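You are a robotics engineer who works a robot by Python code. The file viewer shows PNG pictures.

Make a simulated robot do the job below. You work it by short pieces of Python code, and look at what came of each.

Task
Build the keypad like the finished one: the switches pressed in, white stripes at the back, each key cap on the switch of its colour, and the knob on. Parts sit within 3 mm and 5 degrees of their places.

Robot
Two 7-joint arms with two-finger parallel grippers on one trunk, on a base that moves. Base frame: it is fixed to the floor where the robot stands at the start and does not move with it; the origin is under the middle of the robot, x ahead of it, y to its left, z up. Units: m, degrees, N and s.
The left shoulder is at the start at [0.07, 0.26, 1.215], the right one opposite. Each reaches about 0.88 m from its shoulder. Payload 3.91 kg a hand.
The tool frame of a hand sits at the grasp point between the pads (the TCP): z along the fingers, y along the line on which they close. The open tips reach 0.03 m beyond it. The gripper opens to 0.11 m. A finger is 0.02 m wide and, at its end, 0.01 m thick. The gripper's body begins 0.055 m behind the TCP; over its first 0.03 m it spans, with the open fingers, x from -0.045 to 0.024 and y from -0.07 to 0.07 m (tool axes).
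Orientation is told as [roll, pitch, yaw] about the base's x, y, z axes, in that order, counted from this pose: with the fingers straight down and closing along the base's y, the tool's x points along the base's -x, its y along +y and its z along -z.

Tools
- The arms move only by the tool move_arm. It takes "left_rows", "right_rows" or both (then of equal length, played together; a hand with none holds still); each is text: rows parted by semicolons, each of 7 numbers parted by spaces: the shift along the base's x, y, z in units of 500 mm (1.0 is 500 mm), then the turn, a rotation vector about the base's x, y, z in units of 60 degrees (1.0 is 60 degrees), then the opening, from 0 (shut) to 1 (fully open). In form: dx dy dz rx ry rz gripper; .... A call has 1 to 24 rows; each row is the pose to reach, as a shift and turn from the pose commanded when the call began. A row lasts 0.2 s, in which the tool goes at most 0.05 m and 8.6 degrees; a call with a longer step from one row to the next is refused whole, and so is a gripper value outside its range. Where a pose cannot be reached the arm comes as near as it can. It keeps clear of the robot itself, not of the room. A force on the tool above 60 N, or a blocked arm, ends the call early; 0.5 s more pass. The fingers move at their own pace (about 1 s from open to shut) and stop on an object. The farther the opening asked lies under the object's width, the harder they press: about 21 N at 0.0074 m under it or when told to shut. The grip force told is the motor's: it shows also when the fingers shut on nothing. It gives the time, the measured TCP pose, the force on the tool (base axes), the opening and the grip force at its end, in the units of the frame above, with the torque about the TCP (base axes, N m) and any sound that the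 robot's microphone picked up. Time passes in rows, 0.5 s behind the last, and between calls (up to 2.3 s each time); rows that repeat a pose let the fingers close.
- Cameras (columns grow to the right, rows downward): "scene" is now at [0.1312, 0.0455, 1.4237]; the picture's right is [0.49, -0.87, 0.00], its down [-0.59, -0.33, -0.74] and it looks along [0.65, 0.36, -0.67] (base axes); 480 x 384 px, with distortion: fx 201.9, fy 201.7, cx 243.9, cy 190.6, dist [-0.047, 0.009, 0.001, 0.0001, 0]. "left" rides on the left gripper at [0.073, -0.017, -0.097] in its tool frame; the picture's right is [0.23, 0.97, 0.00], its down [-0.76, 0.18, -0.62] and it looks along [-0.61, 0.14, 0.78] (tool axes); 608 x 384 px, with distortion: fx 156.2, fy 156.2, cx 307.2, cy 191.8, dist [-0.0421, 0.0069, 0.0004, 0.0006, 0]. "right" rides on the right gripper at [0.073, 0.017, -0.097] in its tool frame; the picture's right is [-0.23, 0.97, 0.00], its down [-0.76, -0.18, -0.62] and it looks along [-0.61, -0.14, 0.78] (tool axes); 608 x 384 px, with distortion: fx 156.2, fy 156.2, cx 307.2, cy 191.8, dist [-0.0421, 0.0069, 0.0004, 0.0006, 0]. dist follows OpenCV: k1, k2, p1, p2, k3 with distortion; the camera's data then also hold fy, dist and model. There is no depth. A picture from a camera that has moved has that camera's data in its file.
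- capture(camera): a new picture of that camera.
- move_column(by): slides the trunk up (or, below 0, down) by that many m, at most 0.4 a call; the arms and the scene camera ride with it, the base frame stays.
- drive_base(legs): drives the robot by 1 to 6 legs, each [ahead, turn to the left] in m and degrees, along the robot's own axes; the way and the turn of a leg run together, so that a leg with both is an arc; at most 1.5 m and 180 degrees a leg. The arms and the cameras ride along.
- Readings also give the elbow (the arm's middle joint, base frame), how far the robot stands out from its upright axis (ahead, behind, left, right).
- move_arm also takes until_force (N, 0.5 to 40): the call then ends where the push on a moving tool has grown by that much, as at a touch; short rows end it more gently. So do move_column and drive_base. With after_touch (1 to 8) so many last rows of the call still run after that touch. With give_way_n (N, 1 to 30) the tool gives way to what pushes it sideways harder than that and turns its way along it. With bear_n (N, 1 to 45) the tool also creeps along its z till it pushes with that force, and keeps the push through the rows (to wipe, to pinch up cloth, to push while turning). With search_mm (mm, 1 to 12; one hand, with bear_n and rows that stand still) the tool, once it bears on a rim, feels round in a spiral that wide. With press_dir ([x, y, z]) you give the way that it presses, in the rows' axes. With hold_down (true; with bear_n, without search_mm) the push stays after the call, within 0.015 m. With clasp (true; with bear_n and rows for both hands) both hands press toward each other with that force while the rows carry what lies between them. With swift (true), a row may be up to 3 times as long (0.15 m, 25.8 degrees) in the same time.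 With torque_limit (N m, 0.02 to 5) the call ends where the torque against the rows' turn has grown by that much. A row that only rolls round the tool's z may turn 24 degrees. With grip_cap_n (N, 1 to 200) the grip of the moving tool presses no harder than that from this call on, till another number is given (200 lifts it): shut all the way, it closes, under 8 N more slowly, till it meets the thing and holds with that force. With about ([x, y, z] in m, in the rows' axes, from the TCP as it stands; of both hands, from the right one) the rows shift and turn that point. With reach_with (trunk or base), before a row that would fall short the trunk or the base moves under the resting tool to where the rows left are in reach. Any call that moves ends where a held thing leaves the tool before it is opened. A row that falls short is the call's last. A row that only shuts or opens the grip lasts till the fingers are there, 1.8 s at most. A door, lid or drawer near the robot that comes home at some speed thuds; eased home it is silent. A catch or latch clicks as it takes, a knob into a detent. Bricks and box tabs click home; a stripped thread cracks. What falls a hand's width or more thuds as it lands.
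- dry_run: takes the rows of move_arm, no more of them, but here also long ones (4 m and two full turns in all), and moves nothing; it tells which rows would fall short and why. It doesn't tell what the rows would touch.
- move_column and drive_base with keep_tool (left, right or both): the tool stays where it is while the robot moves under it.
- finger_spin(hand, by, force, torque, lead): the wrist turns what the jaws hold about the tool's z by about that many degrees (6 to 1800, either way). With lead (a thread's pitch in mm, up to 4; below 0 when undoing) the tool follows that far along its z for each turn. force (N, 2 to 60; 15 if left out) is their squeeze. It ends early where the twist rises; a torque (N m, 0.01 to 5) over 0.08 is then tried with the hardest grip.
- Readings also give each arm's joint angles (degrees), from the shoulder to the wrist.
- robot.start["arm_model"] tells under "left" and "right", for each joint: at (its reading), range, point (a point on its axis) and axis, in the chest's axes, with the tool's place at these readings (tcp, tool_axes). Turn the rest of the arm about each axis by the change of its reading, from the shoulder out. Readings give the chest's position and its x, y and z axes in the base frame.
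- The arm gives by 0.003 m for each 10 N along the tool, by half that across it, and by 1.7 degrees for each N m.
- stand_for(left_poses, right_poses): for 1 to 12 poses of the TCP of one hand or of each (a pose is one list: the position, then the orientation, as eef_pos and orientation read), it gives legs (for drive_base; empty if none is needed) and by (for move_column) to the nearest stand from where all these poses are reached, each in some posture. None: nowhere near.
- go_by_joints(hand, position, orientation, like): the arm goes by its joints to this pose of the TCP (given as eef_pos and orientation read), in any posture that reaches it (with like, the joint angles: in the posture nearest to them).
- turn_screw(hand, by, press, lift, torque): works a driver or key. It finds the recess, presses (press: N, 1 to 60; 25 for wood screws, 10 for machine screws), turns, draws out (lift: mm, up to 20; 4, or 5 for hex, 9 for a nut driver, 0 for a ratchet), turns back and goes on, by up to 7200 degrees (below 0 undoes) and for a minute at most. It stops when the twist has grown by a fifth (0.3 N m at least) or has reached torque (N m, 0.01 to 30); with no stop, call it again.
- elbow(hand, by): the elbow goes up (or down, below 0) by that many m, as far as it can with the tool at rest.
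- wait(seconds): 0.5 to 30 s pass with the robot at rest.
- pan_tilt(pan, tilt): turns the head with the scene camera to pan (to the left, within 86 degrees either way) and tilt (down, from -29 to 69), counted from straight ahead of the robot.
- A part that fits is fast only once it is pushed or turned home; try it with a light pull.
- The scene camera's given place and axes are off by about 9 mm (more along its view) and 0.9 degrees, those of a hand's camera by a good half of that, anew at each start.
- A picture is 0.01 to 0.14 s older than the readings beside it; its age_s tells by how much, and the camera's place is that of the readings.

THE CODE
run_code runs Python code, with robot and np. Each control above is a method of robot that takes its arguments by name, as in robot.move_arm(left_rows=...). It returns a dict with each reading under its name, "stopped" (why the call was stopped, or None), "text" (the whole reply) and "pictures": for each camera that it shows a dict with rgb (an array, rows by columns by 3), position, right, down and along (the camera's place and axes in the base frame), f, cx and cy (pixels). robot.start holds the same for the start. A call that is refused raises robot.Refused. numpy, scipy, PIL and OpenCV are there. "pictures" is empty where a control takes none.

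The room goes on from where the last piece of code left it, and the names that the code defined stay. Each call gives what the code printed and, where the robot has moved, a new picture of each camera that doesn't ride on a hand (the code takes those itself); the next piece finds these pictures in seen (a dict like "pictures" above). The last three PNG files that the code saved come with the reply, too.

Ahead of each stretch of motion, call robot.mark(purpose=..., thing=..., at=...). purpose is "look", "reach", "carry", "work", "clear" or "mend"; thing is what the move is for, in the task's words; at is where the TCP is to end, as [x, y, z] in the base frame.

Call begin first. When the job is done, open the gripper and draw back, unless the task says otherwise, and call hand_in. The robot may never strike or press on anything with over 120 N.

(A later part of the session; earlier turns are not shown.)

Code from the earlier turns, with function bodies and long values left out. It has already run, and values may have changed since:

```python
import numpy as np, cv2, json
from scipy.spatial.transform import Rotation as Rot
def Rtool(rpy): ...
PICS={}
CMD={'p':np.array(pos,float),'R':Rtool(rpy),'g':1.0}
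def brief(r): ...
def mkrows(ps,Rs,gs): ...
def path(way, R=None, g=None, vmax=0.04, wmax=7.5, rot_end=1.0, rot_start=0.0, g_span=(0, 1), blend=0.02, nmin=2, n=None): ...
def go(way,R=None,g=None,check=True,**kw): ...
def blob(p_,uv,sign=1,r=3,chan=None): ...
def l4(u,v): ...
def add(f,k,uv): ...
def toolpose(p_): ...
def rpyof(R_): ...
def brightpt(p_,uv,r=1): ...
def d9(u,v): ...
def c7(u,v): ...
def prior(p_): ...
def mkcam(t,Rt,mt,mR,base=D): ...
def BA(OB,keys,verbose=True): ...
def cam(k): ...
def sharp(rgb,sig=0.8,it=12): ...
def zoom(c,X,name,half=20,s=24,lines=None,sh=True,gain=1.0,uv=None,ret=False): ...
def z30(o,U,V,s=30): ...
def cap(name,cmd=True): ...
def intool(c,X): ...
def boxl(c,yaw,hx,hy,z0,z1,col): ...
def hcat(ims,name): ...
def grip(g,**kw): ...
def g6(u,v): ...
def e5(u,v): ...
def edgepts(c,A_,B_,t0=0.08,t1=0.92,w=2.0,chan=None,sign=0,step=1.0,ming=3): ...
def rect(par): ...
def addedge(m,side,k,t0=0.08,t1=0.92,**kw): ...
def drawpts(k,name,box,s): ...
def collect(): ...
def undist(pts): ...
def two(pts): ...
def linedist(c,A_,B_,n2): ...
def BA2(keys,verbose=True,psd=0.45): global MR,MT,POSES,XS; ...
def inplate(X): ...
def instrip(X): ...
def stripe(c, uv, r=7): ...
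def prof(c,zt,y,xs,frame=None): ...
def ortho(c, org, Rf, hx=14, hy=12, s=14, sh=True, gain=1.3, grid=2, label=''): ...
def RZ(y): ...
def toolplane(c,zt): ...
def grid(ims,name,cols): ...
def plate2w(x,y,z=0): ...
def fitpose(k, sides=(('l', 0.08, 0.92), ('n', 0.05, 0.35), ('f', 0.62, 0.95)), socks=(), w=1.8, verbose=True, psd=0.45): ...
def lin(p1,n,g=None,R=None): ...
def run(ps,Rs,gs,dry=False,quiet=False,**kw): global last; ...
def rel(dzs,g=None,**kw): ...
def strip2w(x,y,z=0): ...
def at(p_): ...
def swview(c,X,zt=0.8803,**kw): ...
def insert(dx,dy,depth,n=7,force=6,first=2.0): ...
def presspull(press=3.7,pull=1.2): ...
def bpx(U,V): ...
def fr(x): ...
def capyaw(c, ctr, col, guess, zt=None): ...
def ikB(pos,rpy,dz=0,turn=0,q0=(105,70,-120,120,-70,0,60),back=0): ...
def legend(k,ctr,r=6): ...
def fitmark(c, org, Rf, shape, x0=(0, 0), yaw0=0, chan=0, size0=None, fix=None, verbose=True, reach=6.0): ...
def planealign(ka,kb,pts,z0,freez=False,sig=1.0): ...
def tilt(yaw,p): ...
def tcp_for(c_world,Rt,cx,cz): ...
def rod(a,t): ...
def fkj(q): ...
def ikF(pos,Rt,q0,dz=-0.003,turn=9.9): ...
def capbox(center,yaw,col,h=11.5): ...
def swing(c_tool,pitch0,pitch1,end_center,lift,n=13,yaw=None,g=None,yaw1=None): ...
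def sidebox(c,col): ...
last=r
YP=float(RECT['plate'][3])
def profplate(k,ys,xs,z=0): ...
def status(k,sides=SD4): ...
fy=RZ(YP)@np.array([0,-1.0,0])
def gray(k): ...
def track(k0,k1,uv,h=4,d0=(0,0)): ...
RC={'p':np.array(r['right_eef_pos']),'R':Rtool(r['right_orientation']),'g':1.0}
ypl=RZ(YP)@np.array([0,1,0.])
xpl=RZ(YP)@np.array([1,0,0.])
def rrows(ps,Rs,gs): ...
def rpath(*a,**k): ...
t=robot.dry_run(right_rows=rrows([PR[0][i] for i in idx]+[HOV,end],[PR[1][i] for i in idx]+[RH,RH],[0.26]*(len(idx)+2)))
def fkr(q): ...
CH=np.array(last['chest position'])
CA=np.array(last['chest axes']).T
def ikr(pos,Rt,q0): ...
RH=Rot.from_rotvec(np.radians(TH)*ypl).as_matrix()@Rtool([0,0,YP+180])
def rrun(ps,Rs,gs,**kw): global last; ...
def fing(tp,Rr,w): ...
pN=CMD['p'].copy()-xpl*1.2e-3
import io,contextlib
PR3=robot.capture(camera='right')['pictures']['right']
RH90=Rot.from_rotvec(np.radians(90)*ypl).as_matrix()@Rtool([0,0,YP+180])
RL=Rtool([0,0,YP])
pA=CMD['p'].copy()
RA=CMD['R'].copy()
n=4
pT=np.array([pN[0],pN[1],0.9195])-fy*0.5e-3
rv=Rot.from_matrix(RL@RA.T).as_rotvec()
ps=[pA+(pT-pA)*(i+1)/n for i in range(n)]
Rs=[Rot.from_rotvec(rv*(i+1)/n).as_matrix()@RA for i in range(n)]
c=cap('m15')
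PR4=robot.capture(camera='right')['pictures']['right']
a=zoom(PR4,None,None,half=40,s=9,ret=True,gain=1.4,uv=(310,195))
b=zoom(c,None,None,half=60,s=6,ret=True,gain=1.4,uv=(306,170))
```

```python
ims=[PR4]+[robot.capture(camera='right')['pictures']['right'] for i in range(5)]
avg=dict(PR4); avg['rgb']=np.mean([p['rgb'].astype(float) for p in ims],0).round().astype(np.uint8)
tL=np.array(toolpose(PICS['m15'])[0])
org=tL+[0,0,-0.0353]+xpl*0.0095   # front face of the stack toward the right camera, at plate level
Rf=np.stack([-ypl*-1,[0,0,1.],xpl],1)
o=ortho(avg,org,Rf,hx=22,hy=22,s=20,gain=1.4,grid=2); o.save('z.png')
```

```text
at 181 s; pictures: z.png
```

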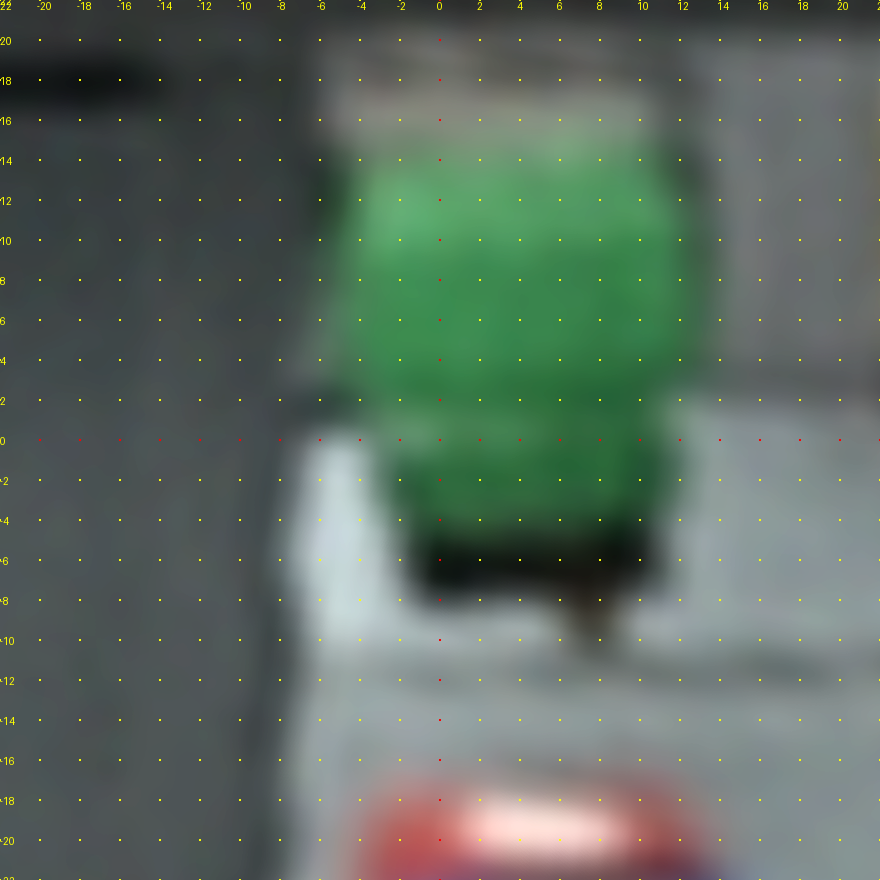

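```python
S=plate2w(120,20,118); GR=S+xpl*0.022+[0,0,-0.0108]; PRE=GR+xpl*0.028
LH=plate2w(119.4,20.5,153.3)
RC['p']=np.array(last['right_eef_pos']); RC['R']=RH
N=12
PRp=rpath([RC['p']+[0,0,0.035]+xpl*0.02,PRE],RH90,0.26,blend=0.03,rot_start=0.15,n=N-2)
PRp=[x+[x[-1]]*2 for x in PRp]
PLp=path([CMD['p']+[0,0,0.05]+xpl*0.02,LH],RL,0.0,blend=0.04,n=N-1)
PLp=[[CMD['p']]+PLp[0],[CMD['R']]+PLp[1],[0.0]+PLp[2]]
def boxpts(p_,R_,cam=True):
    P_=[(x,y,z) for x in np.linspace(-45,24,6) for y in np.linspace(-70,70,9) for z in (-55,-70,-85)]
    P_+=[(55*np.cos(a),55*np.sin(a),z) for a in np.linspace(0,6.28,16) for z in (-100,-130,-160,-190)]
    P_+=[(x,y,z) for x in (-10,10) for y in (-24,-12,12,24) for z in (30,15,0,-20,-40)]
    P_+=[(x,y,z) for x in (55,95) for y in (-40,0,40) for z in (-80,-120)]
    return np.array(p_)+np.array(P_)*1e-3@R_.T
from scipy.spatial.distance import cdist
for a,Ra,b,Rb in zip(PLp[0],PLp[1],PRp[0],PRp[1]):
    A_=boxpts(a,Ra); B_=boxpts(b,Rb); print(inplate(a),inplate(b),'gap',(cdist(A_,B_).min()*1e3).round(0),'low',B_[:,2].min().round(3))
print(robot.dry_run(left_rows=mkrows(*PLp),right_rows=rrows(*PRp))['text'])
```

```text
[-38.15   1.47  67.43] [ 3.883e+01 -1.000e-02  3.617e+01] gap 34.0 low 0.888
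[-34.79   1.47  75.82] [4.578e+01 3.000e-02 4.807e+01] gap 40.0 low 0.901
[-29.55   1.47  88.93] [57.7   1.05 60.86] gap 50.0 low 0.915
[-20.79   1.86 104.62] [74.87  3.56 71.02] gap 57.0 low 0.925
[ -4.73   3.53 117.72] [94.57  6.93 78.74] gap 61.0 low 0.92
[ 15.99   6.21 126.17] [114.36  10.36  86.21] gap 59.0 low 0.915
[ 38.15   9.26 132.11] [132.98  13.59  93.23] gap 54.0 low 0.91
[ 59.81  12.26 137.76] [149.24  16.4   99.37] gap 48.0 low 0.906
[ 79.85  15.03 142.99] [161.97  18.61 104.17] gap 41.0 low 0.9
[ 97.18  17.43 147.51] [170.   20.  107.2] gap 33.0 low 0.894
[110.73  19.3  151.04] [170.   20.  107.2] gap 20.0 low 0.894
[119.4  20.5 153.3] [170.   20.  107.2] gap 12.0 low 0.894
every row is in reach
at 181 s; pictures: scene
```

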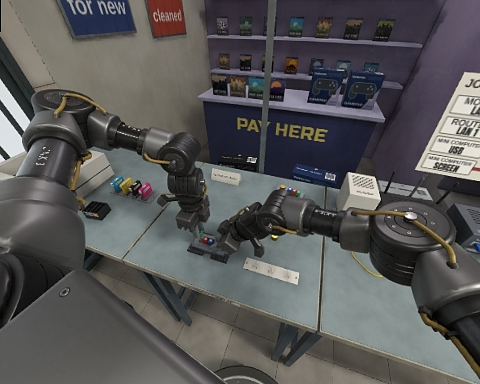

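```python
def both(PL,PR_,**kw):
    global last
    r=robot.move_arm(left_rows=mkrows(*PL),right_rows=rrows(*PR_),**kw); last=r
    if r['stopped']:
        CMD.update(p=np.array(r['left_eef_pos']),R=Rtool(r['left_orientation'])); RC.update(p=np.array(r['right_eef_pos']),R=Rtool(r['right_orientation']))
    else:
        CMD.update(p=np.array(PL[0][-1]),R=PL[1][-1],g=float(PL[2][-1])); RC.update(p=np.array(PR_[0][-1]),R=PR_[1][-1],g=float(PR_[2][-1]))
    brief(r); print({k:r[k] for k in r if k.startswith('right_')},r['chest position']); return r
PRp=rpath([RC['p']+[0,0,0.04],PRE],RH90,0.26,blend=0.025,rot_start=0.15,n=N-2)
PRp=[x+[x[-1]]*2 for x in PRp]
print(min(cdist(boxpts(a,Ra),boxpts(b,Rb)).min() for a,Ra,b,Rb in zip(PLp[0][:10],PLp[1],PRp[0],PRp[1])))
robot.mark(purpose='mend',thing='green switch',at=GR.round(4).tolist())
r=both(PLp,PRp)
print(inplate(r['left_eef_pos']),inplate(r['right_eef_pos']),Rot.from_matrix(Rtool(r['right_orientation'])@RH90.T).as_rotvec(degrees=True))
def ravg(n=4):
    ims=[robot.capture(camera='right')['pictures']['right'] for i in range(n)]
    a=dict(ims[0]); a['rgb']=np.mean([p['rgb'].astype(float) for p in ims],0).round().astype(np.uint8); a['tcp']=np.array(last['right_eef_pos']); a['R']=Rtool(last['right_orientation']); a['w']=last['right_grip_width']; return a
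PR5=ravg(); c=cap('m16')
a=zoom(PR5,None,None,half=45,s=8,ret=True,gain=1.3,uv=(302,178))
b=zoom(c,None,None,half=45,s=8,ret=True,gain=1.3,uv=(304,185))
hcat([a,b],'cmp.png')
```

```text
0.027745480525978798
{'clock': 184.5, 'stopped': None, 'left_eef_pos': [0.5202, 0.2885, 1.0352], 'left_orientation': [0.3, -0.1, -69.2], 'left_ft_force': [0.4, 0.4, -0.4], 'left_wrist_torque': [0.03, 0.0, 0.0], 'left_grip_width': 0.0172, 'left_grip_force': 20.8, 'left_joint angles': [112.7, 31.6, -112.4, 122.1, -71.3, 10.8, 99.5]}
  >> left joints allow a turn about the tool's z of: [270.0, -70.0]
  >> right joints allow a turn about the tool's z of: [160.0, -260.0]
{'right_eef_pos': [0.5374, 0.2416, 0.9776], 'right_orientation': [-93.9, -89.8, -155.6], 'right_ft_force': [0.3, 0.7, -0.6], 'right_wrist_torque': [0.03, 0.0, -0.05], 'right_grip_width': 0.0286, 'right_grip_force': 0.1, 'right_joint angles': [63.5, 10.9, -100.2, 82.6, 5.4, 27.8, 62.7], 'right_elbow': [0.56, -0.2275, 1.077]} [0.1126, -0.0007, 1.2483]
[120.85  20.21 153.13] [170.8   19.8   95.53] [ 0.08278522 -0.18206213 -0.10340283]
m16 cam-tcp [0.52   0.2908 1.0348] read [0.5202 0.2885 1.0352] cmd [0.52   0.29   1.0354] rpy [  0.29  -0.15 -69.19]
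at 185 s; pictures: scene, cmp.png
```

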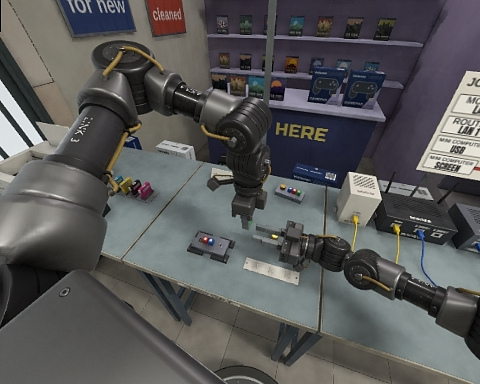

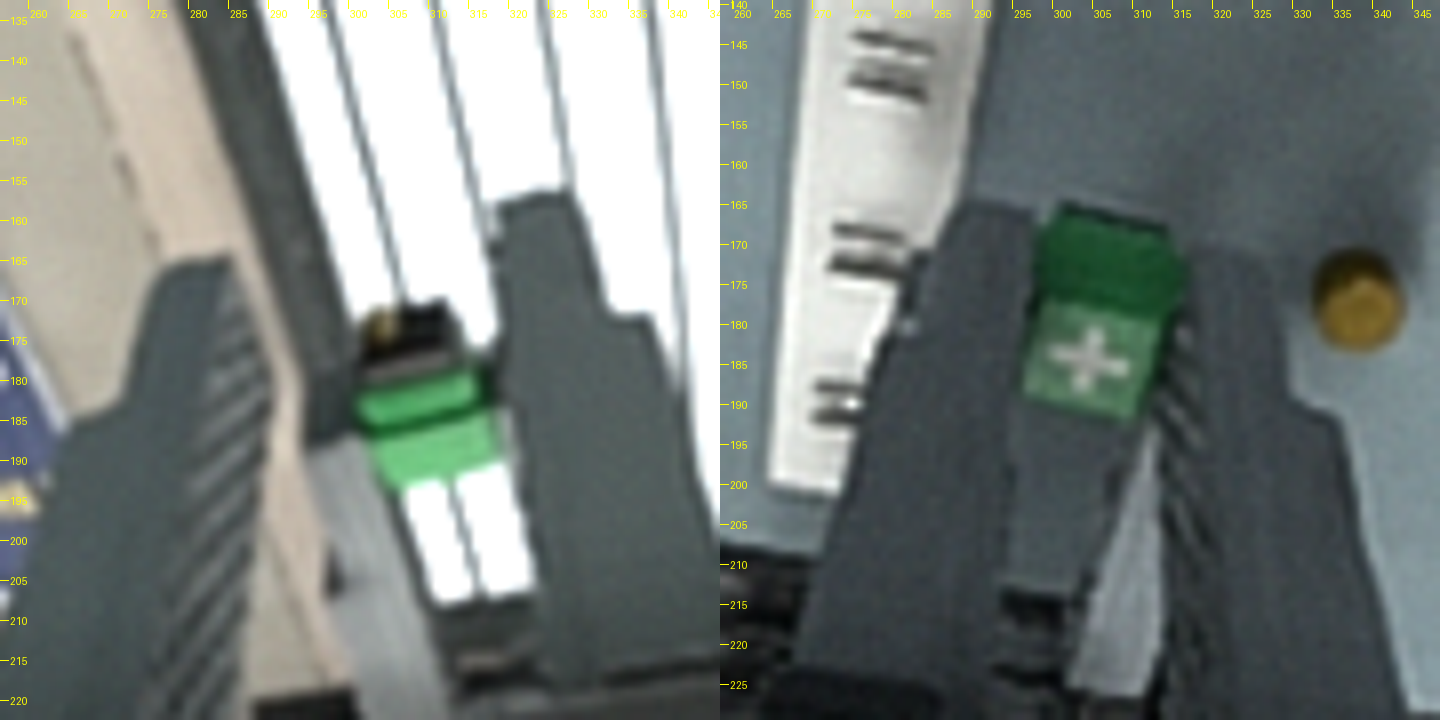

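```python
RC['p']=np.array(last['right_eef_pos'])
tg=GR+[0,0,-0.0015]
PRp=rpath([PRE+[0,0,-0.003]-xpl*0.008,tg],RH90,0.22,vmax=0.014,blend=0.01)
r=rrun(*PRp)
print(inplate(r['left_eef_pos']),inplate(r['right_eef_pos']))
PR6=ravg(); c=cap('m17')
a=zoom(PR6,None,None,half=36,s=10,ret=True,gain=1.2,uv=(302,182))
b=zoom(c,None,None,half=36,s=10,ret=True,gain=1.5,uv=(305,175))
hcat([a,b],'cmp.png')
s=robot.capture(camera='scene')['pictures']['scene']
zoom(s,S,'s0.png',half=30,s=14,gain=1.4,sh=False)
```

```text
{'clock': 185.6, 'stopped': None, 'left_eef_pos': [0.5203, 0.2885, 1.0351], 'left_orientation': [0.3, -0.1, -69.2], 'left_ft_force': [-0.8, -0.4, 0.1], 'left_wrist_torque': [0.01, 0.0, -0.03], 'left_grip_width': 0.0172, 'left_grip_force': 20.9, 'left_joint angles': [112.7, 31.7, -112.4, 122.1, -71.3, 10.8, 99.5]}
  >> right joints allow a turn about the tool's z of: [150.0, -260.0]
{'right_eef_pos': [0.5265, 0.2698, 0.988], 'right_orientation': [-113.1, -89.9, -136.3], 'right_ft_force': [-0.5, 0.2, 0.0], 'right_wrist_torque': [-0.02, 0.0, -0.02], 'right_grip_width': 0.0239, 'right_grip_force': 0.0, 'right_joint angles': [63.6, 7.4, -99.1, 81.5, 4.5, 25.4, 63.1], 'right_elbow': [0.5633, -0.2069, 1.0747]} [0.1127, -0.0007, 1.2483]
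[120.89  20.3  153.03] [140.57  19.52 105.93]
m17 cam-tcp [0.5202 0.2909 1.0347] read [0.5203 0.2885 1.0351] cmd [0.52   0.29   1.0354] rpy [  0.28  -0.16 -69.2 ]
s0.png origin 217 194 scale 14
at 186 s; pictures: scene, cmp.png, s0.png
```

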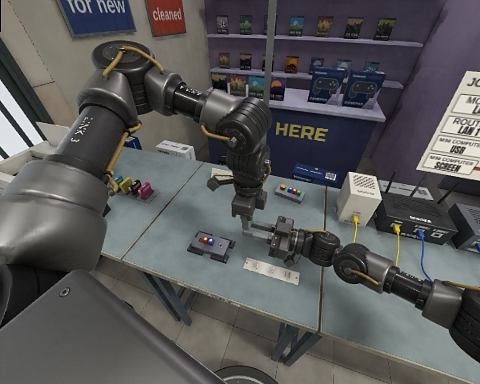

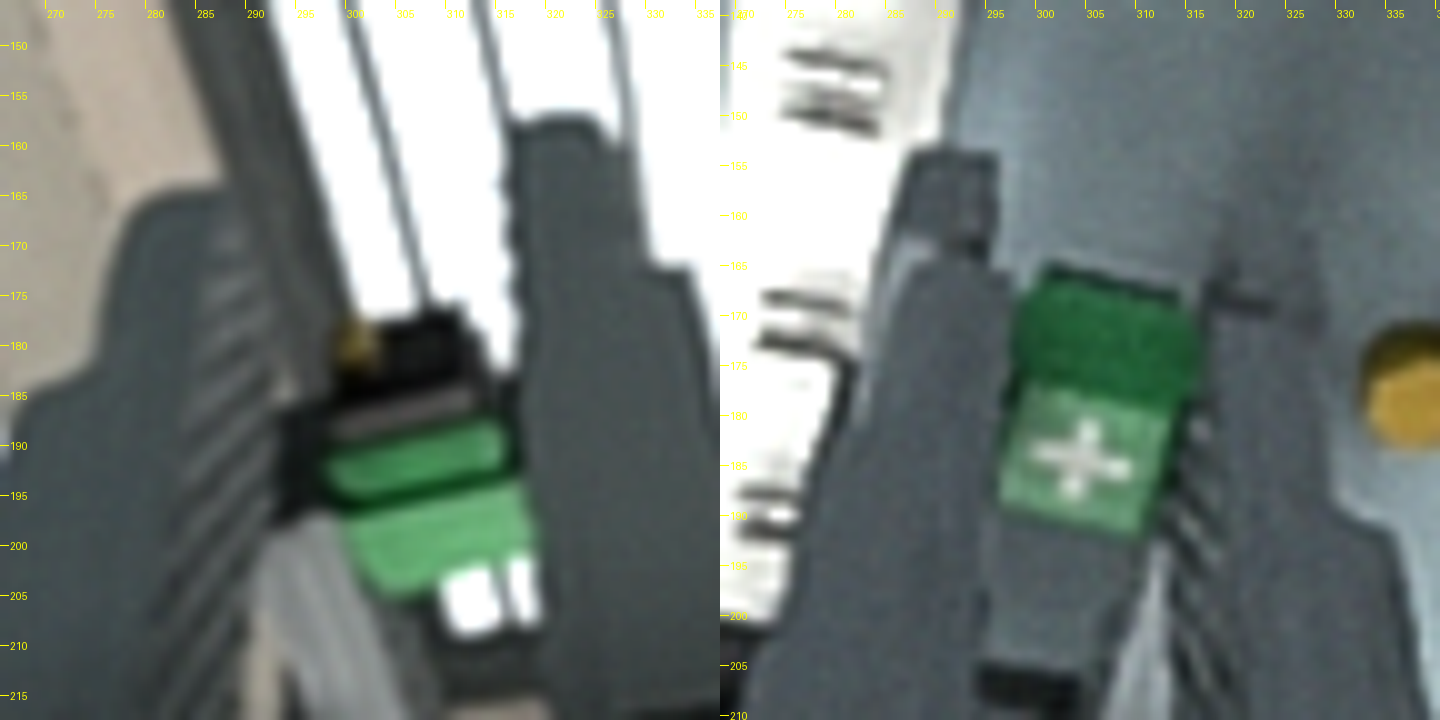

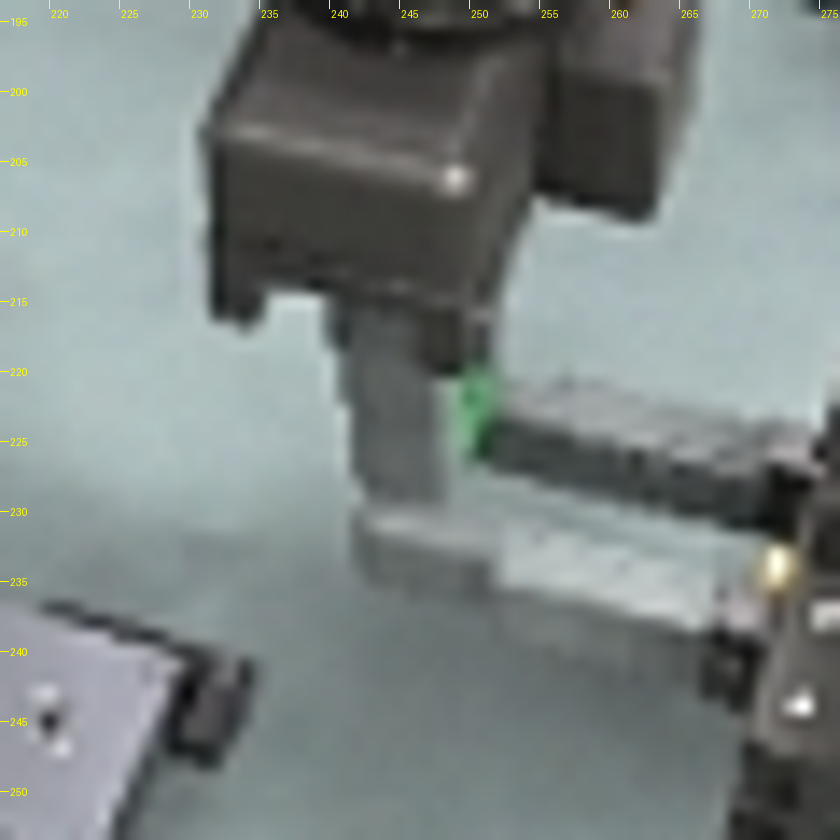

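```python
def boxl(o,R_,x,y,z,col):
    C=lambda i,j,k:np.array(o)+R_@(np.array([x[i],y[j],z[k]])*1e-3); L=[]
    for k in (0,1): L.append((np.array([C(0,0,k),C(1,0,k),C(1,1,k),C(0,1,k),C(0,0,k)]),col))
    for i in (0,1):
        for j in (0,1): L.append((np.array([C(i,j,0),C(i,j,1)]),col))
    return L
def fingers(tp,R_,w,col='cyan',z0=10): return boxl(tp,R_,(-10,10),(w/2,w/2+10),(z0,30),col)+boxl(tp,R_,(-10,10),(-w/2,-w/2-10),(z0,30),col)
def stackl(o,R_): return boxl(o,R_,(-6.7,6.7),(-6.7,6.7),(-4.5,0),'red')+boxl(o,R_,(-7.6,7.6),(-7.6,7.6),(0,5.8),'yellow')+boxl(o,R_,(-8.8,8.8),(-8.8,8.8),(6.9,6.9),'magenta')
c=cam('m17'); tl,Rl=toolpose(PICS['m17']); tl=prior(PICS['m17'])[0]; print(inplate(tl))
so=tl+RZ(YP)@np.array([0.7,-0.2,-35.3])*1e-3
a=zoom(c,None,None,half=24,s=15,ret=True,gain=1.6,uv=(306,170),lines=fingers(PR6['tcp'],PR6['R'],23.9,z0=25)+stackl(so,RZ(YP)))
cr=dict(PR6); cr['position']=np.array(PR6['position'])+PR6['R']@np.array([0,0.004,0])
b=zoom(cr,None,None,half=24,s=15,ret=True,gain=1.2,uv=(303,178),lines=fingers(PR6['tcp'],PR6['R'],23.9)+stackl(so,RZ(YP)))
hcat([a,b],'cmp.png')
a=zoom(c,None,None,half=24,s=15,ret=True,gain=2,uv=(306,170)); b=zoom(cr,None,None,half=24,s=15,ret=True,gain=1.6,uv=(303,178)); hcat([a,b],'z.png')
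```

```text
[119.63  20.61 152.97]
at 186 s; pictures: cmp.png, z.png
```

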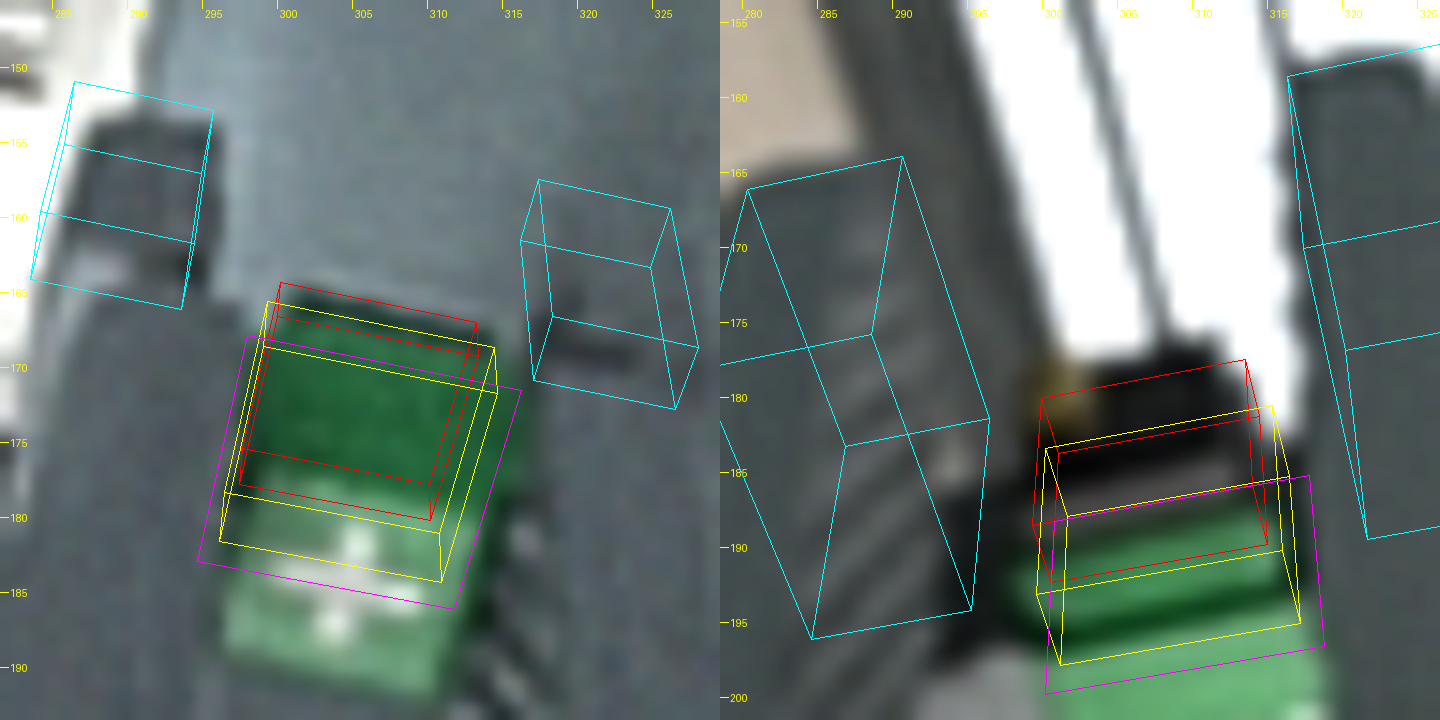

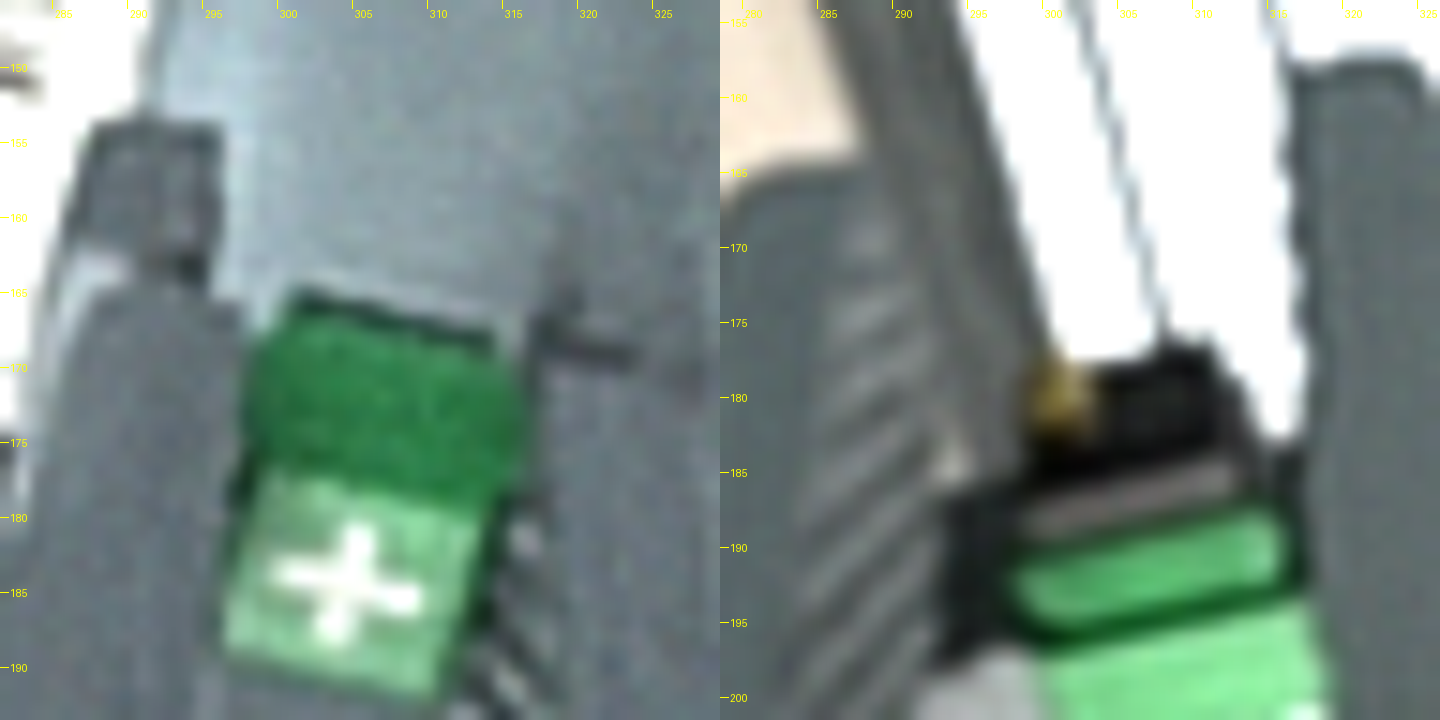

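```python
r=rrun([RC['p']]*2,[RH90]*2,[0.0]*2)
PR7=ravg(); c=cap('m18')
print(fitmark(c,*toolplane(c,16.5),'cr',(1,0),verbose=False).round(2))
a=zoom(PR7,None,None,half=30,s=12,ret=True,gain=1.4,uv=(302,182))
b=zoom(c,None,None,half=30,s=12,ret=True,gain=1.8,uv=(305,175))
hcat([a,b],'cmp.png')
```

```text
{'clock': 186.6, 'stopped': None, 'left_eef_pos': [0.52, 0.2887, 1.0351], 'left_orientation': [0.2, -0.1, -69.2], 'left_ft_force': [-2.0, -0.4, 0.2], 'left_wrist_torque': [0.0, 0.05, -0.05], 'left_grip_width': 0.0172, 'left_grip_force': 20.9, 'left_joint angles': [112.7, 31.7, -112.4, 122.1, -71.3, 10.9, 99.4]}
  >> right joints allow a turn about the tool's z of: [150.0, -260.0]
{'right_eef_pos': [0.5268, 0.2699, 0.9878], 'right_orientation': [-109.3, -89.9, -140.1], 'right_ft_force': [0.2, 0.4, 0.3], 'right_mean force': [0.6, -0.08, 0.17], 'right_wrist_torque': [-0.01, 0.02, -0.02], 'right_grip_width': 0.013, 'right_grip_force': 21.0, 'right_joint angles': [63.6, 7.4, -99.1, 81.5, 4.5, 25.4, 63.2], 'right_elbow': [0.5633, -0.2069, 1.0747]} [0.1126, -0.0006, 1.2483]
m18 cam-tcp [0.5199 0.291  1.0346] read [0.52   0.2887 1.0351] cmd [0.52   0.29   1.0354] rpy [  0.19  -0.16 -69.21]
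[ 0.62 -0.73 -1.15  4.68  0.77]
at 187 s; pictures: scene, cmp.png
```

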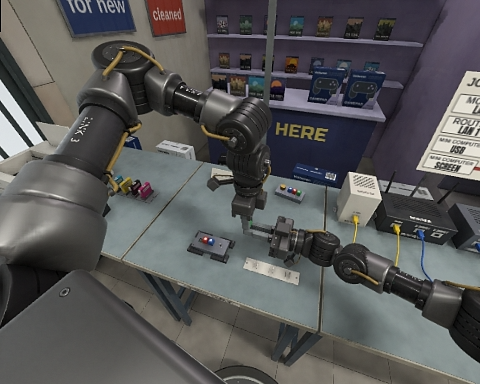

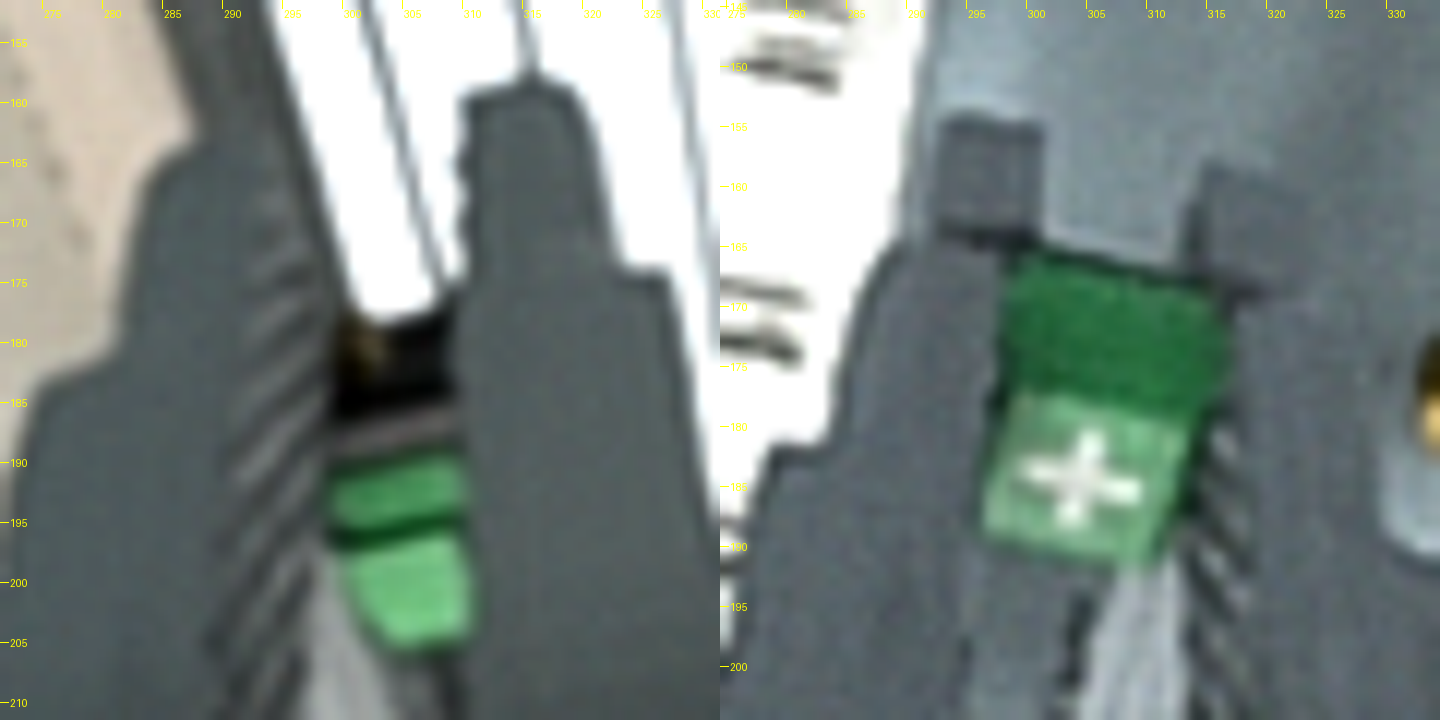

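```python
robot.mark(purpose='mend',thing='green key cap',at=(CMD['p']+[0,0,0.02]).round(4).tolist())
def extras(r): return [ln for ln in r['text'].split('\n') if not ln.startswith(('clock','left','right','trunk travel','robot x','stands out','chest','head pan'))]
Z0=CMD['p'][2]; PULL=[]
def pullstep(d,k):
    r=rel([d/2,d],quiet=True)
    with contextlib.redirect_stdout(io.StringIO()): c=cap(k)
    a=fitmark(c,*toolplane(c,16.5),'cr',(1,0),verbose=False); p=ravg(2); PULL.append((k,p))
    print(k,'up',round((CMD['p'][2]-Z0)*1e3,1),'Lz',r['left_eef_pos'][2],'Rz',r['right_eef_pos'][2],'FL',r['left_ft_force'],'FR',r['right_ft_force'],r['left_grip_width'],r['right_grip_width'],'cap',a[:3].round(2),extras(r))
    return r,a
fprev=0
for i,d in enumerate([3,2,2,1.5,1.5]):
    r,a=pullstep(d,'n%d'%i); f=(r['right_ft_force'][2]-r['left_ft_force'][2])/2
    if extras(r) or f>11.5 or (i>0 and f<fprev+0.5) or abs(a[0]-0.62)>0.6: break
    fprev=f
k,p=PULL[-1]
a=zoom(p,None,None,half=30,s=12,ret=True,gain=1.4,uv=(302,186))
b=zoom(cam(k),None,None,half=30,s=12,ret=True,gain=1.8,uv=(305,172))
hcat([a,b],'cmp.png')
```

```text
n0 up 3.0 Lz 1.0361 Rz 0.9888 FL [0.9, -0.2, -5.0] FR [0.6, 0.6, 4.9] 0.0172 0.013 cap [ 0.64 -0.75 -1.06] []
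n1 up 5.0 Lz 1.0408 Rz 0.9884 FL [-0.2, 0.0, 0.2] FR [0.2, -0.7, -0.3] 0.0172 0.013 cap [ 0.64 -0.79 -0.74] ['heard: pop']
at 188 s; pictures: scene, cmp.png
```

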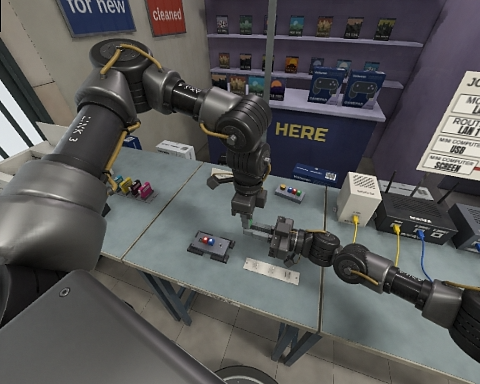

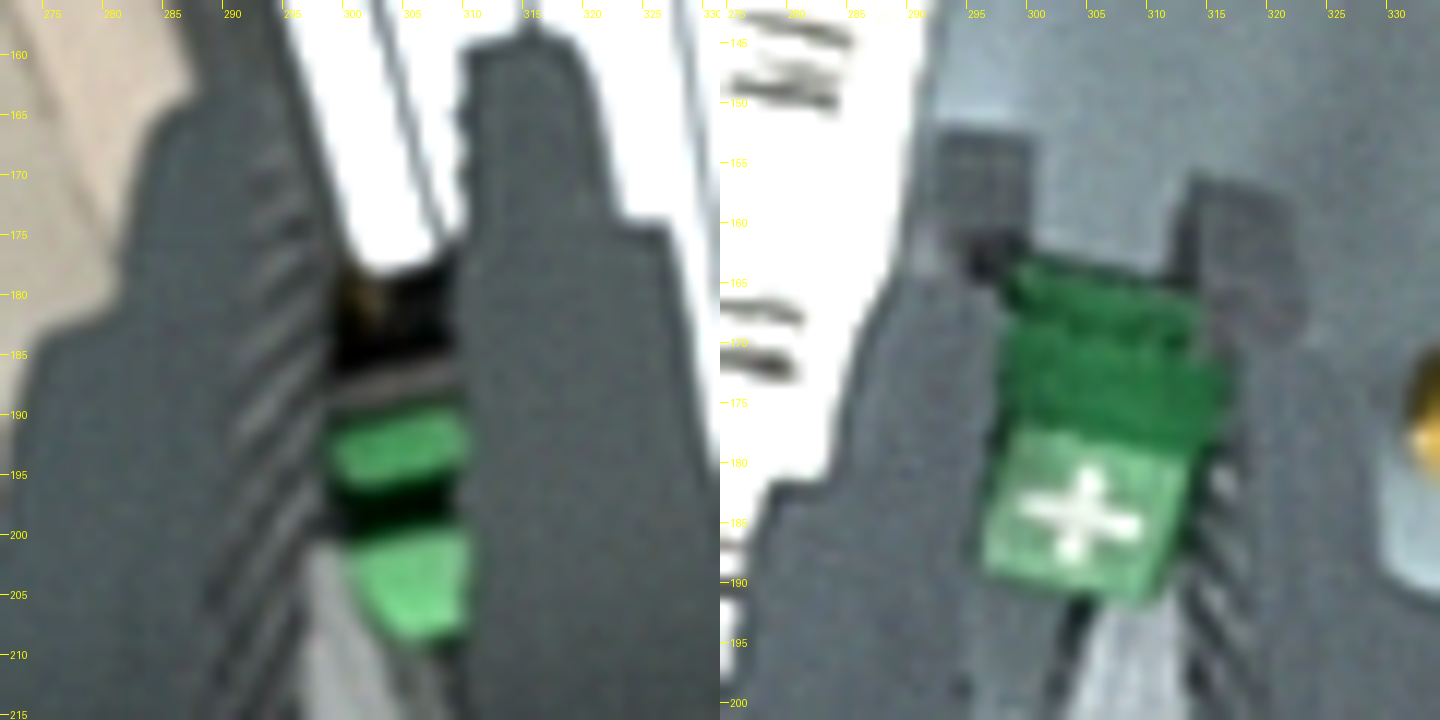

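```python
CAPSPOT=plate2w(-10,85,9.3)
robot.mark(purpose='mend',thing='green key cap',at=CAPSPOT.round(4).tolist())
r=go([plate2w(119.4,20.5,178),plate2w(55,52,168),plate2w(-10,85,70),plate2w(-10,85,14)],RL,0.0,vmax=0.04,blend=0.02)
c=cap('n2'); print(fitmark(c,*toolplane(c,16.5),'cr',(1,0),verbose=False).round(2))
p=ravg(3)
a=zoom(p,None,None,half=30,s=12,ret=True,gain=1.4,uv=(302,186))
b=zoom(c,None,None,half=60,s=6,ret=True,gain=1.5,uv=(300,175))
hcat([a,b],'cmp.png')
```

```text
9 rows: every row is in reach
{'clock': 190.5, 'stopped': None, 'left_eef_pos': [0.535, 0.4343, 0.8961], 'left_orientation': [0.3, -0.2, -69.2], 'left_ft_force': [-0.2, 0.3, 0.1], 'left_wrist_torque': [0.04, 0.01, 0.01], 'left_grip_width': 0.0172, 'left_grip_force': 21.3, 'left_joint angles': [100.0, 44.9, -125.9, 104.6, -60.1, -0.2, 68.3]}
  >> left joints allow a turn about the tool's z of: [240.0, -100.0]
n2 cam-tcp [0.5339 0.4352 0.8962] read [0.535  0.4343 0.8961] cmd [0.5348 0.4338 0.8961] rpy [  0.27  -0.22 -69.26]
[ 0.67 -0.73 -1.53  4.69  0.77]
at 191 s; pictures: scene, cmp.png
```

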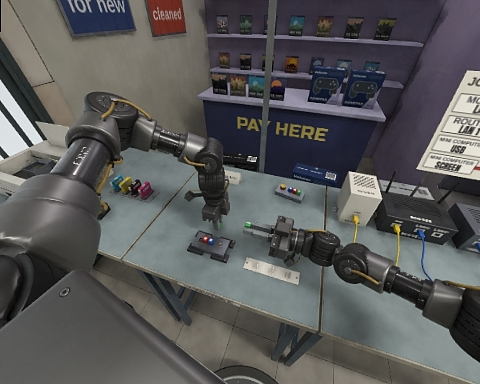

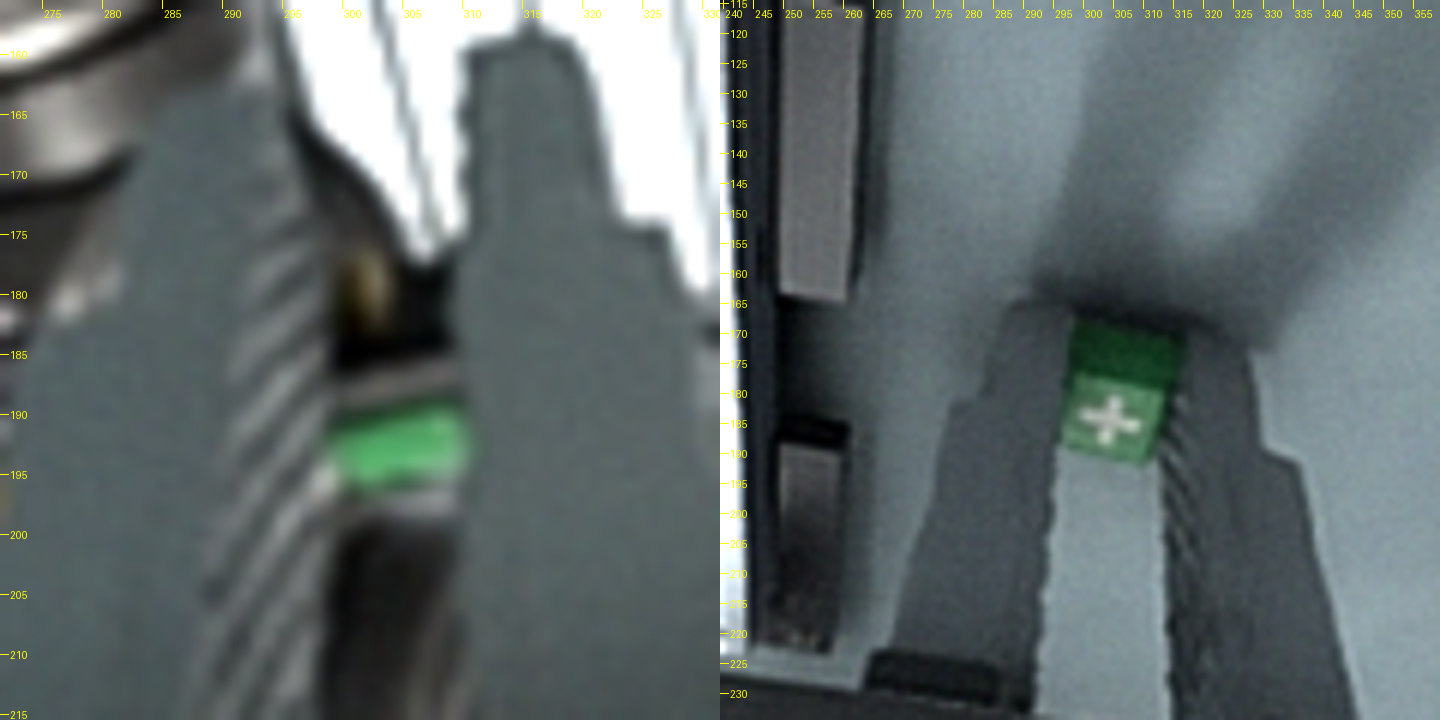

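```python
r=rel([-2.5,-4.2,-5.2],until_force=4)
r=run([CMD['p']]*3,[RL]*3,[0.14,0.19,0.25])
c=cap('n3')
print(fitmark(c,np.array([CMD['p'][0],CMD['p'][1],0.8714]),RZ(YP),'cr',(1,0),verbose=False).round(2))
zoom(c,None,'z.png',half=40,s=9,gain=1.5,uv=(304,178))
```

```text
{'clock': 191.4, 'stopped': None, 'left_eef_pos': [0.5349, 0.4337, 0.8905], 'left_orientation': [0.3, -0.1, -69.2], 'left_ft_force': [0.5, 1.2, 0.3], 'left_wrist_torque': [-0.01, -0.05, 0.01], 'left_grip_width': 0.0172, 'left_grip_force': 20.8, 'left_joint angles': [99.2, 44.7, -126.0, 103.9, -59.7, -0.5, 68.0]}
  >> left joints allow a turn about the tool's z of: [240.0, -110.0]
{'clock': 192.4, 'stopped': None, 'left_eef_pos': [0.535, 0.4341, 0.8901], 'left_orientation': [0.2, -0.2, -69.2], 'left_ft_force': [0.1, -0.3, 0.2], 'left_wrist_torque': [-0.02, 0.01, -0.03], 'left_grip_width': 0.027, 'left_grip_force': 0.1, 'left_joint angles': [99.2, 44.7, -126.0, 104.0, -59.7, -0.6, 68.0]}
  >> left joints allow a turn about the tool's z of: [240.0, -110.0]
n3 cam-tcp [0.5335 0.4336 0.8903] read [0.535  0.4341 0.8901] cmd [0.5348 0.4338 0.8909] rpy [  0.14  -0.18 -69.26]
[1.42 0.59 0.94 4.66 0.62]
z.png origin 264 138 scale 9
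at 192 s; pictures: scene, z.png
```

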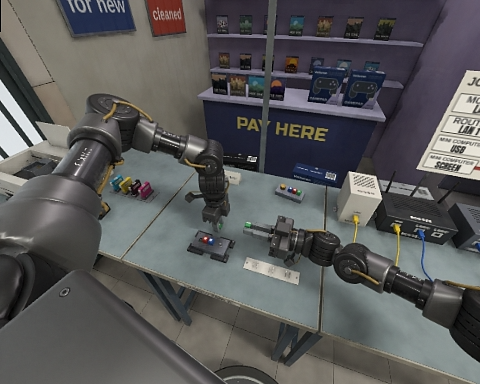

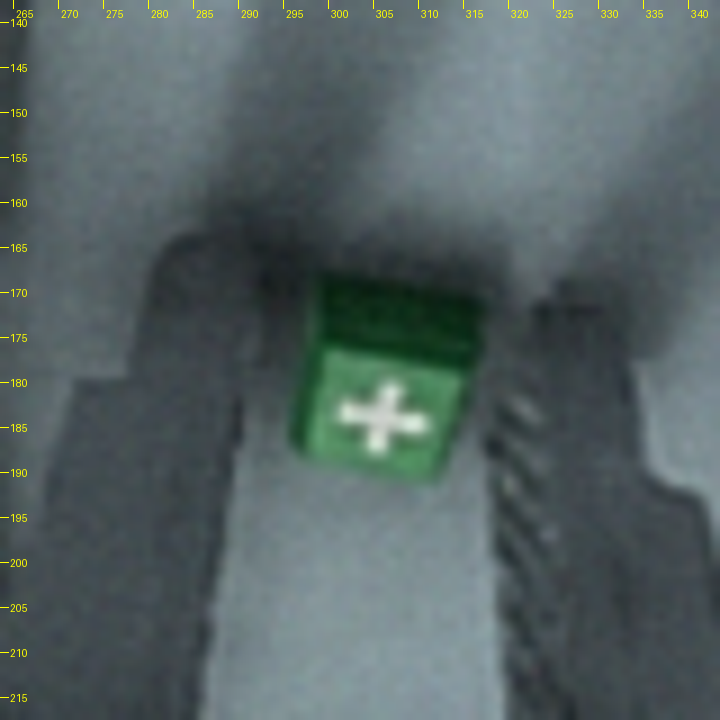

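```python
CAPPOS=np.array([CMD['p'][0],CMD['p'][1],0.8714])+RZ(YP)@np.array([1.42,0.59,0])*1e-3
robot.mark(purpose='mend',thing='green switch',at=plate2w(117.3,20.4,149.7).round(4).tolist())
r=go([plate2w(-10,85,75),plate2w(55,52,172),plate2w(112,23,180),plate2w(117.3,20.4,160)],RL,0.22,vmax=0.04,blend=0.02,g_span=(0.3,0.6))
c=cap('n4'); tl=prior(PICS['n4'])[0]; print(inplate(tl),inplate(last['right_eef_pos']))
p=ravg(3); PR8=p
cr=dict(p); cr['position']=np.array(p['position'])+p['R']@np.array([0,0.004,0])
swl=lambda o,R_: boxl(o,R_,(-7.6,7.6),(-7.6,7.6),(0,5.8),'yellow')+[(np.array([o+[0,0,0.0058],o+[0,0,0.0098]]),'red')]
a=zoom(cr,None,None,half=30,s=12,ret=True,gain=1.4,uv=(302,190))
b=zoom(c,None,None,half=30,s=12,ret=True,gain=1.5,uv=(305,172),lines=swl(so,RZ(YP)))
hcat([a,b],'cmp.png')
ortho(c,so+[0,0,0.0058],RZ(YP),hx=16,hy=16,s=20).save('z.png')
```

```text
9 rows: every row is in reach
{'clock': 194.8, 'stopped': None, 'left_eef_pos': [0.5162, 0.2914, 1.0419], 'left_orientation': [-0.1, 0.0, -69.1], 'left_ft_force': [0.2, 0.5, -0.2], 'left_wrist_torque': [-0.03, -0.02, 0.03], 'left_grip_width': 0.0241, 'left_grip_force': 0.2, 'left_joint angles': [116.1, 31.1, -115.5, 122.8, -68.5, 12.6, 100.1]}
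  >> left joints allow a turn about the tool's z of: [270.0, -70.0]
n4 cam-tcp [0.5167 0.289  1.042 ] read [0.5162 0.2914 1.0419] cmd [0.5191 0.2919 1.0421] rpy [ -0.1   -0.09 -69.15]
[117.74  18.31 159.92] [141.09  20.61 106.53]
at 195 s; pictures: scene, cmp.png, z.png
```

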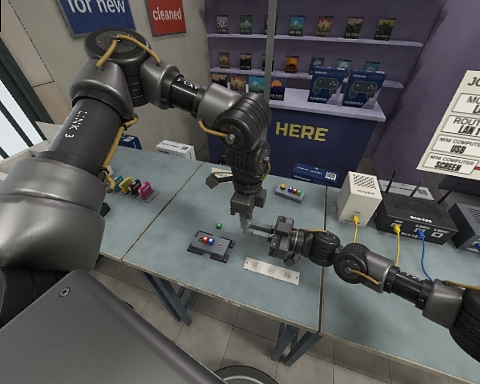

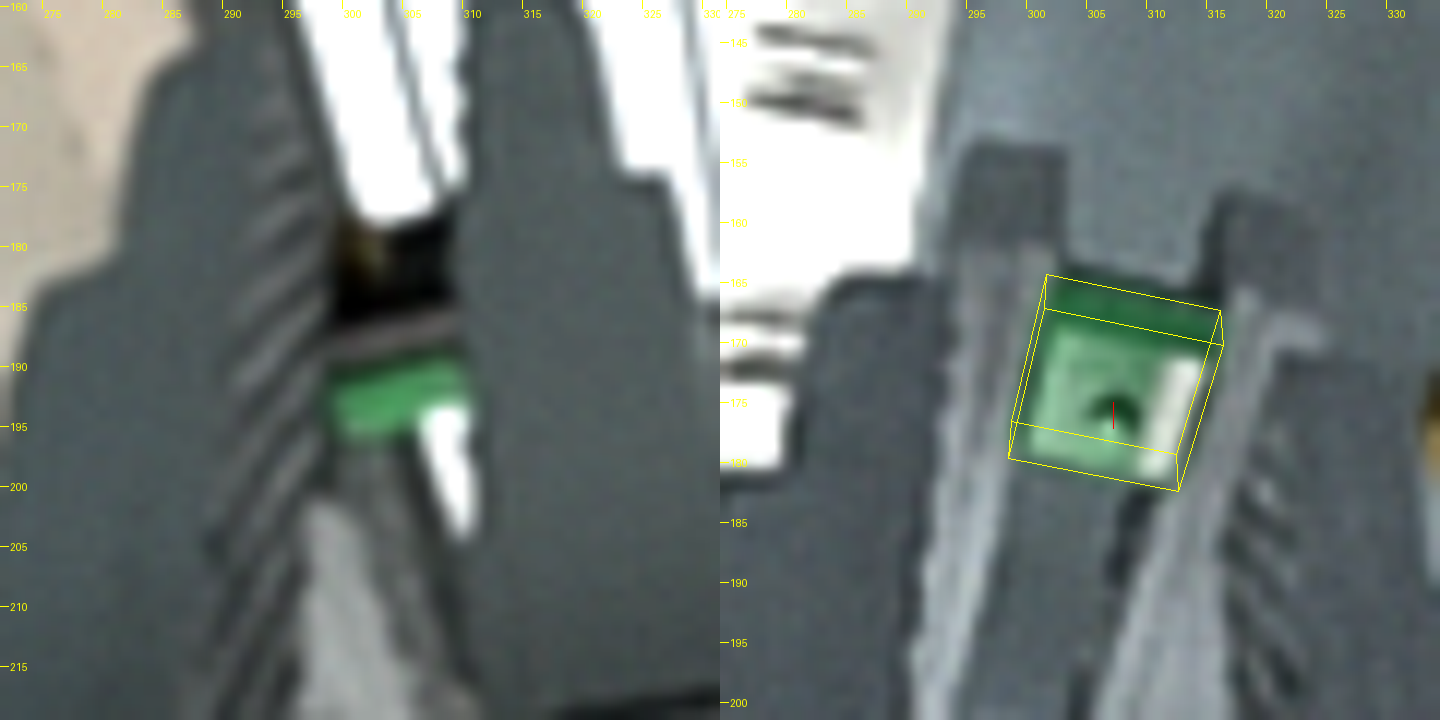

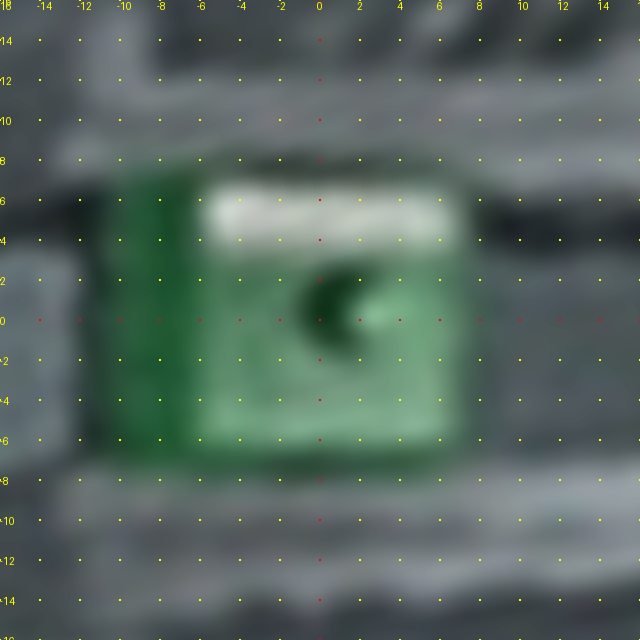

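```python
r=insert(0.0,1.9,10.0,n=5,force=4,first=2.5)
c=cap('n5'); tl=prior(PICS['n5'])[0]; print(inplate(tl),inplate(last['right_eef_pos']))
p=ravg(3)
a=zoom(p,None,None,half=30,s=12,ret=True,gain=1.4,uv=(302,190))
b=zoom(c,None,None,half=30,s=12,ret=True,gain=1.5,uv=(305,172),lines=swl(so,RZ(YP)))
hcat([a,b],'cmp.png')
ims=[ortho(cam(k),*toolplane(cam(k),26),hx=16,hy=16,s=14,label=k) for k in ('n5','r','s')]
hcat(ims,'z.png')
```

```text
{'clock': 196.3, 'stopped': None, 'left_eef_pos': [0.5194, 0.2933, 1.0322], 'left_orientation': [0.0, 0.0, -69.3], 'left_ft_force': [-0.8, 0.8, -0.3], 'left_wrist_torque': [0.0, 0.02, 0.04], 'left_grip_width': 0.0241, 'left_grip_force': 0.1, 'left_joint angles': [115.5, 30.9, -117.2, 121.9, -67.2, 11.6, 99.1]}
  >> left joints allow a turn about the tool's z of: [270.0, -70.0]
n5 cam-tcp [0.5193 0.2935 1.0316] read [0.5194 0.2933 1.0322] cmd [0.5209 0.2926 1.0321] rpy [-3.000e-02 -5.000e-02 -6.924e+01]
[116.4   21.53 149.88] [141.31  20.63 106.53]
at 196 s; pictures: scene, cmp.png, z.png
```

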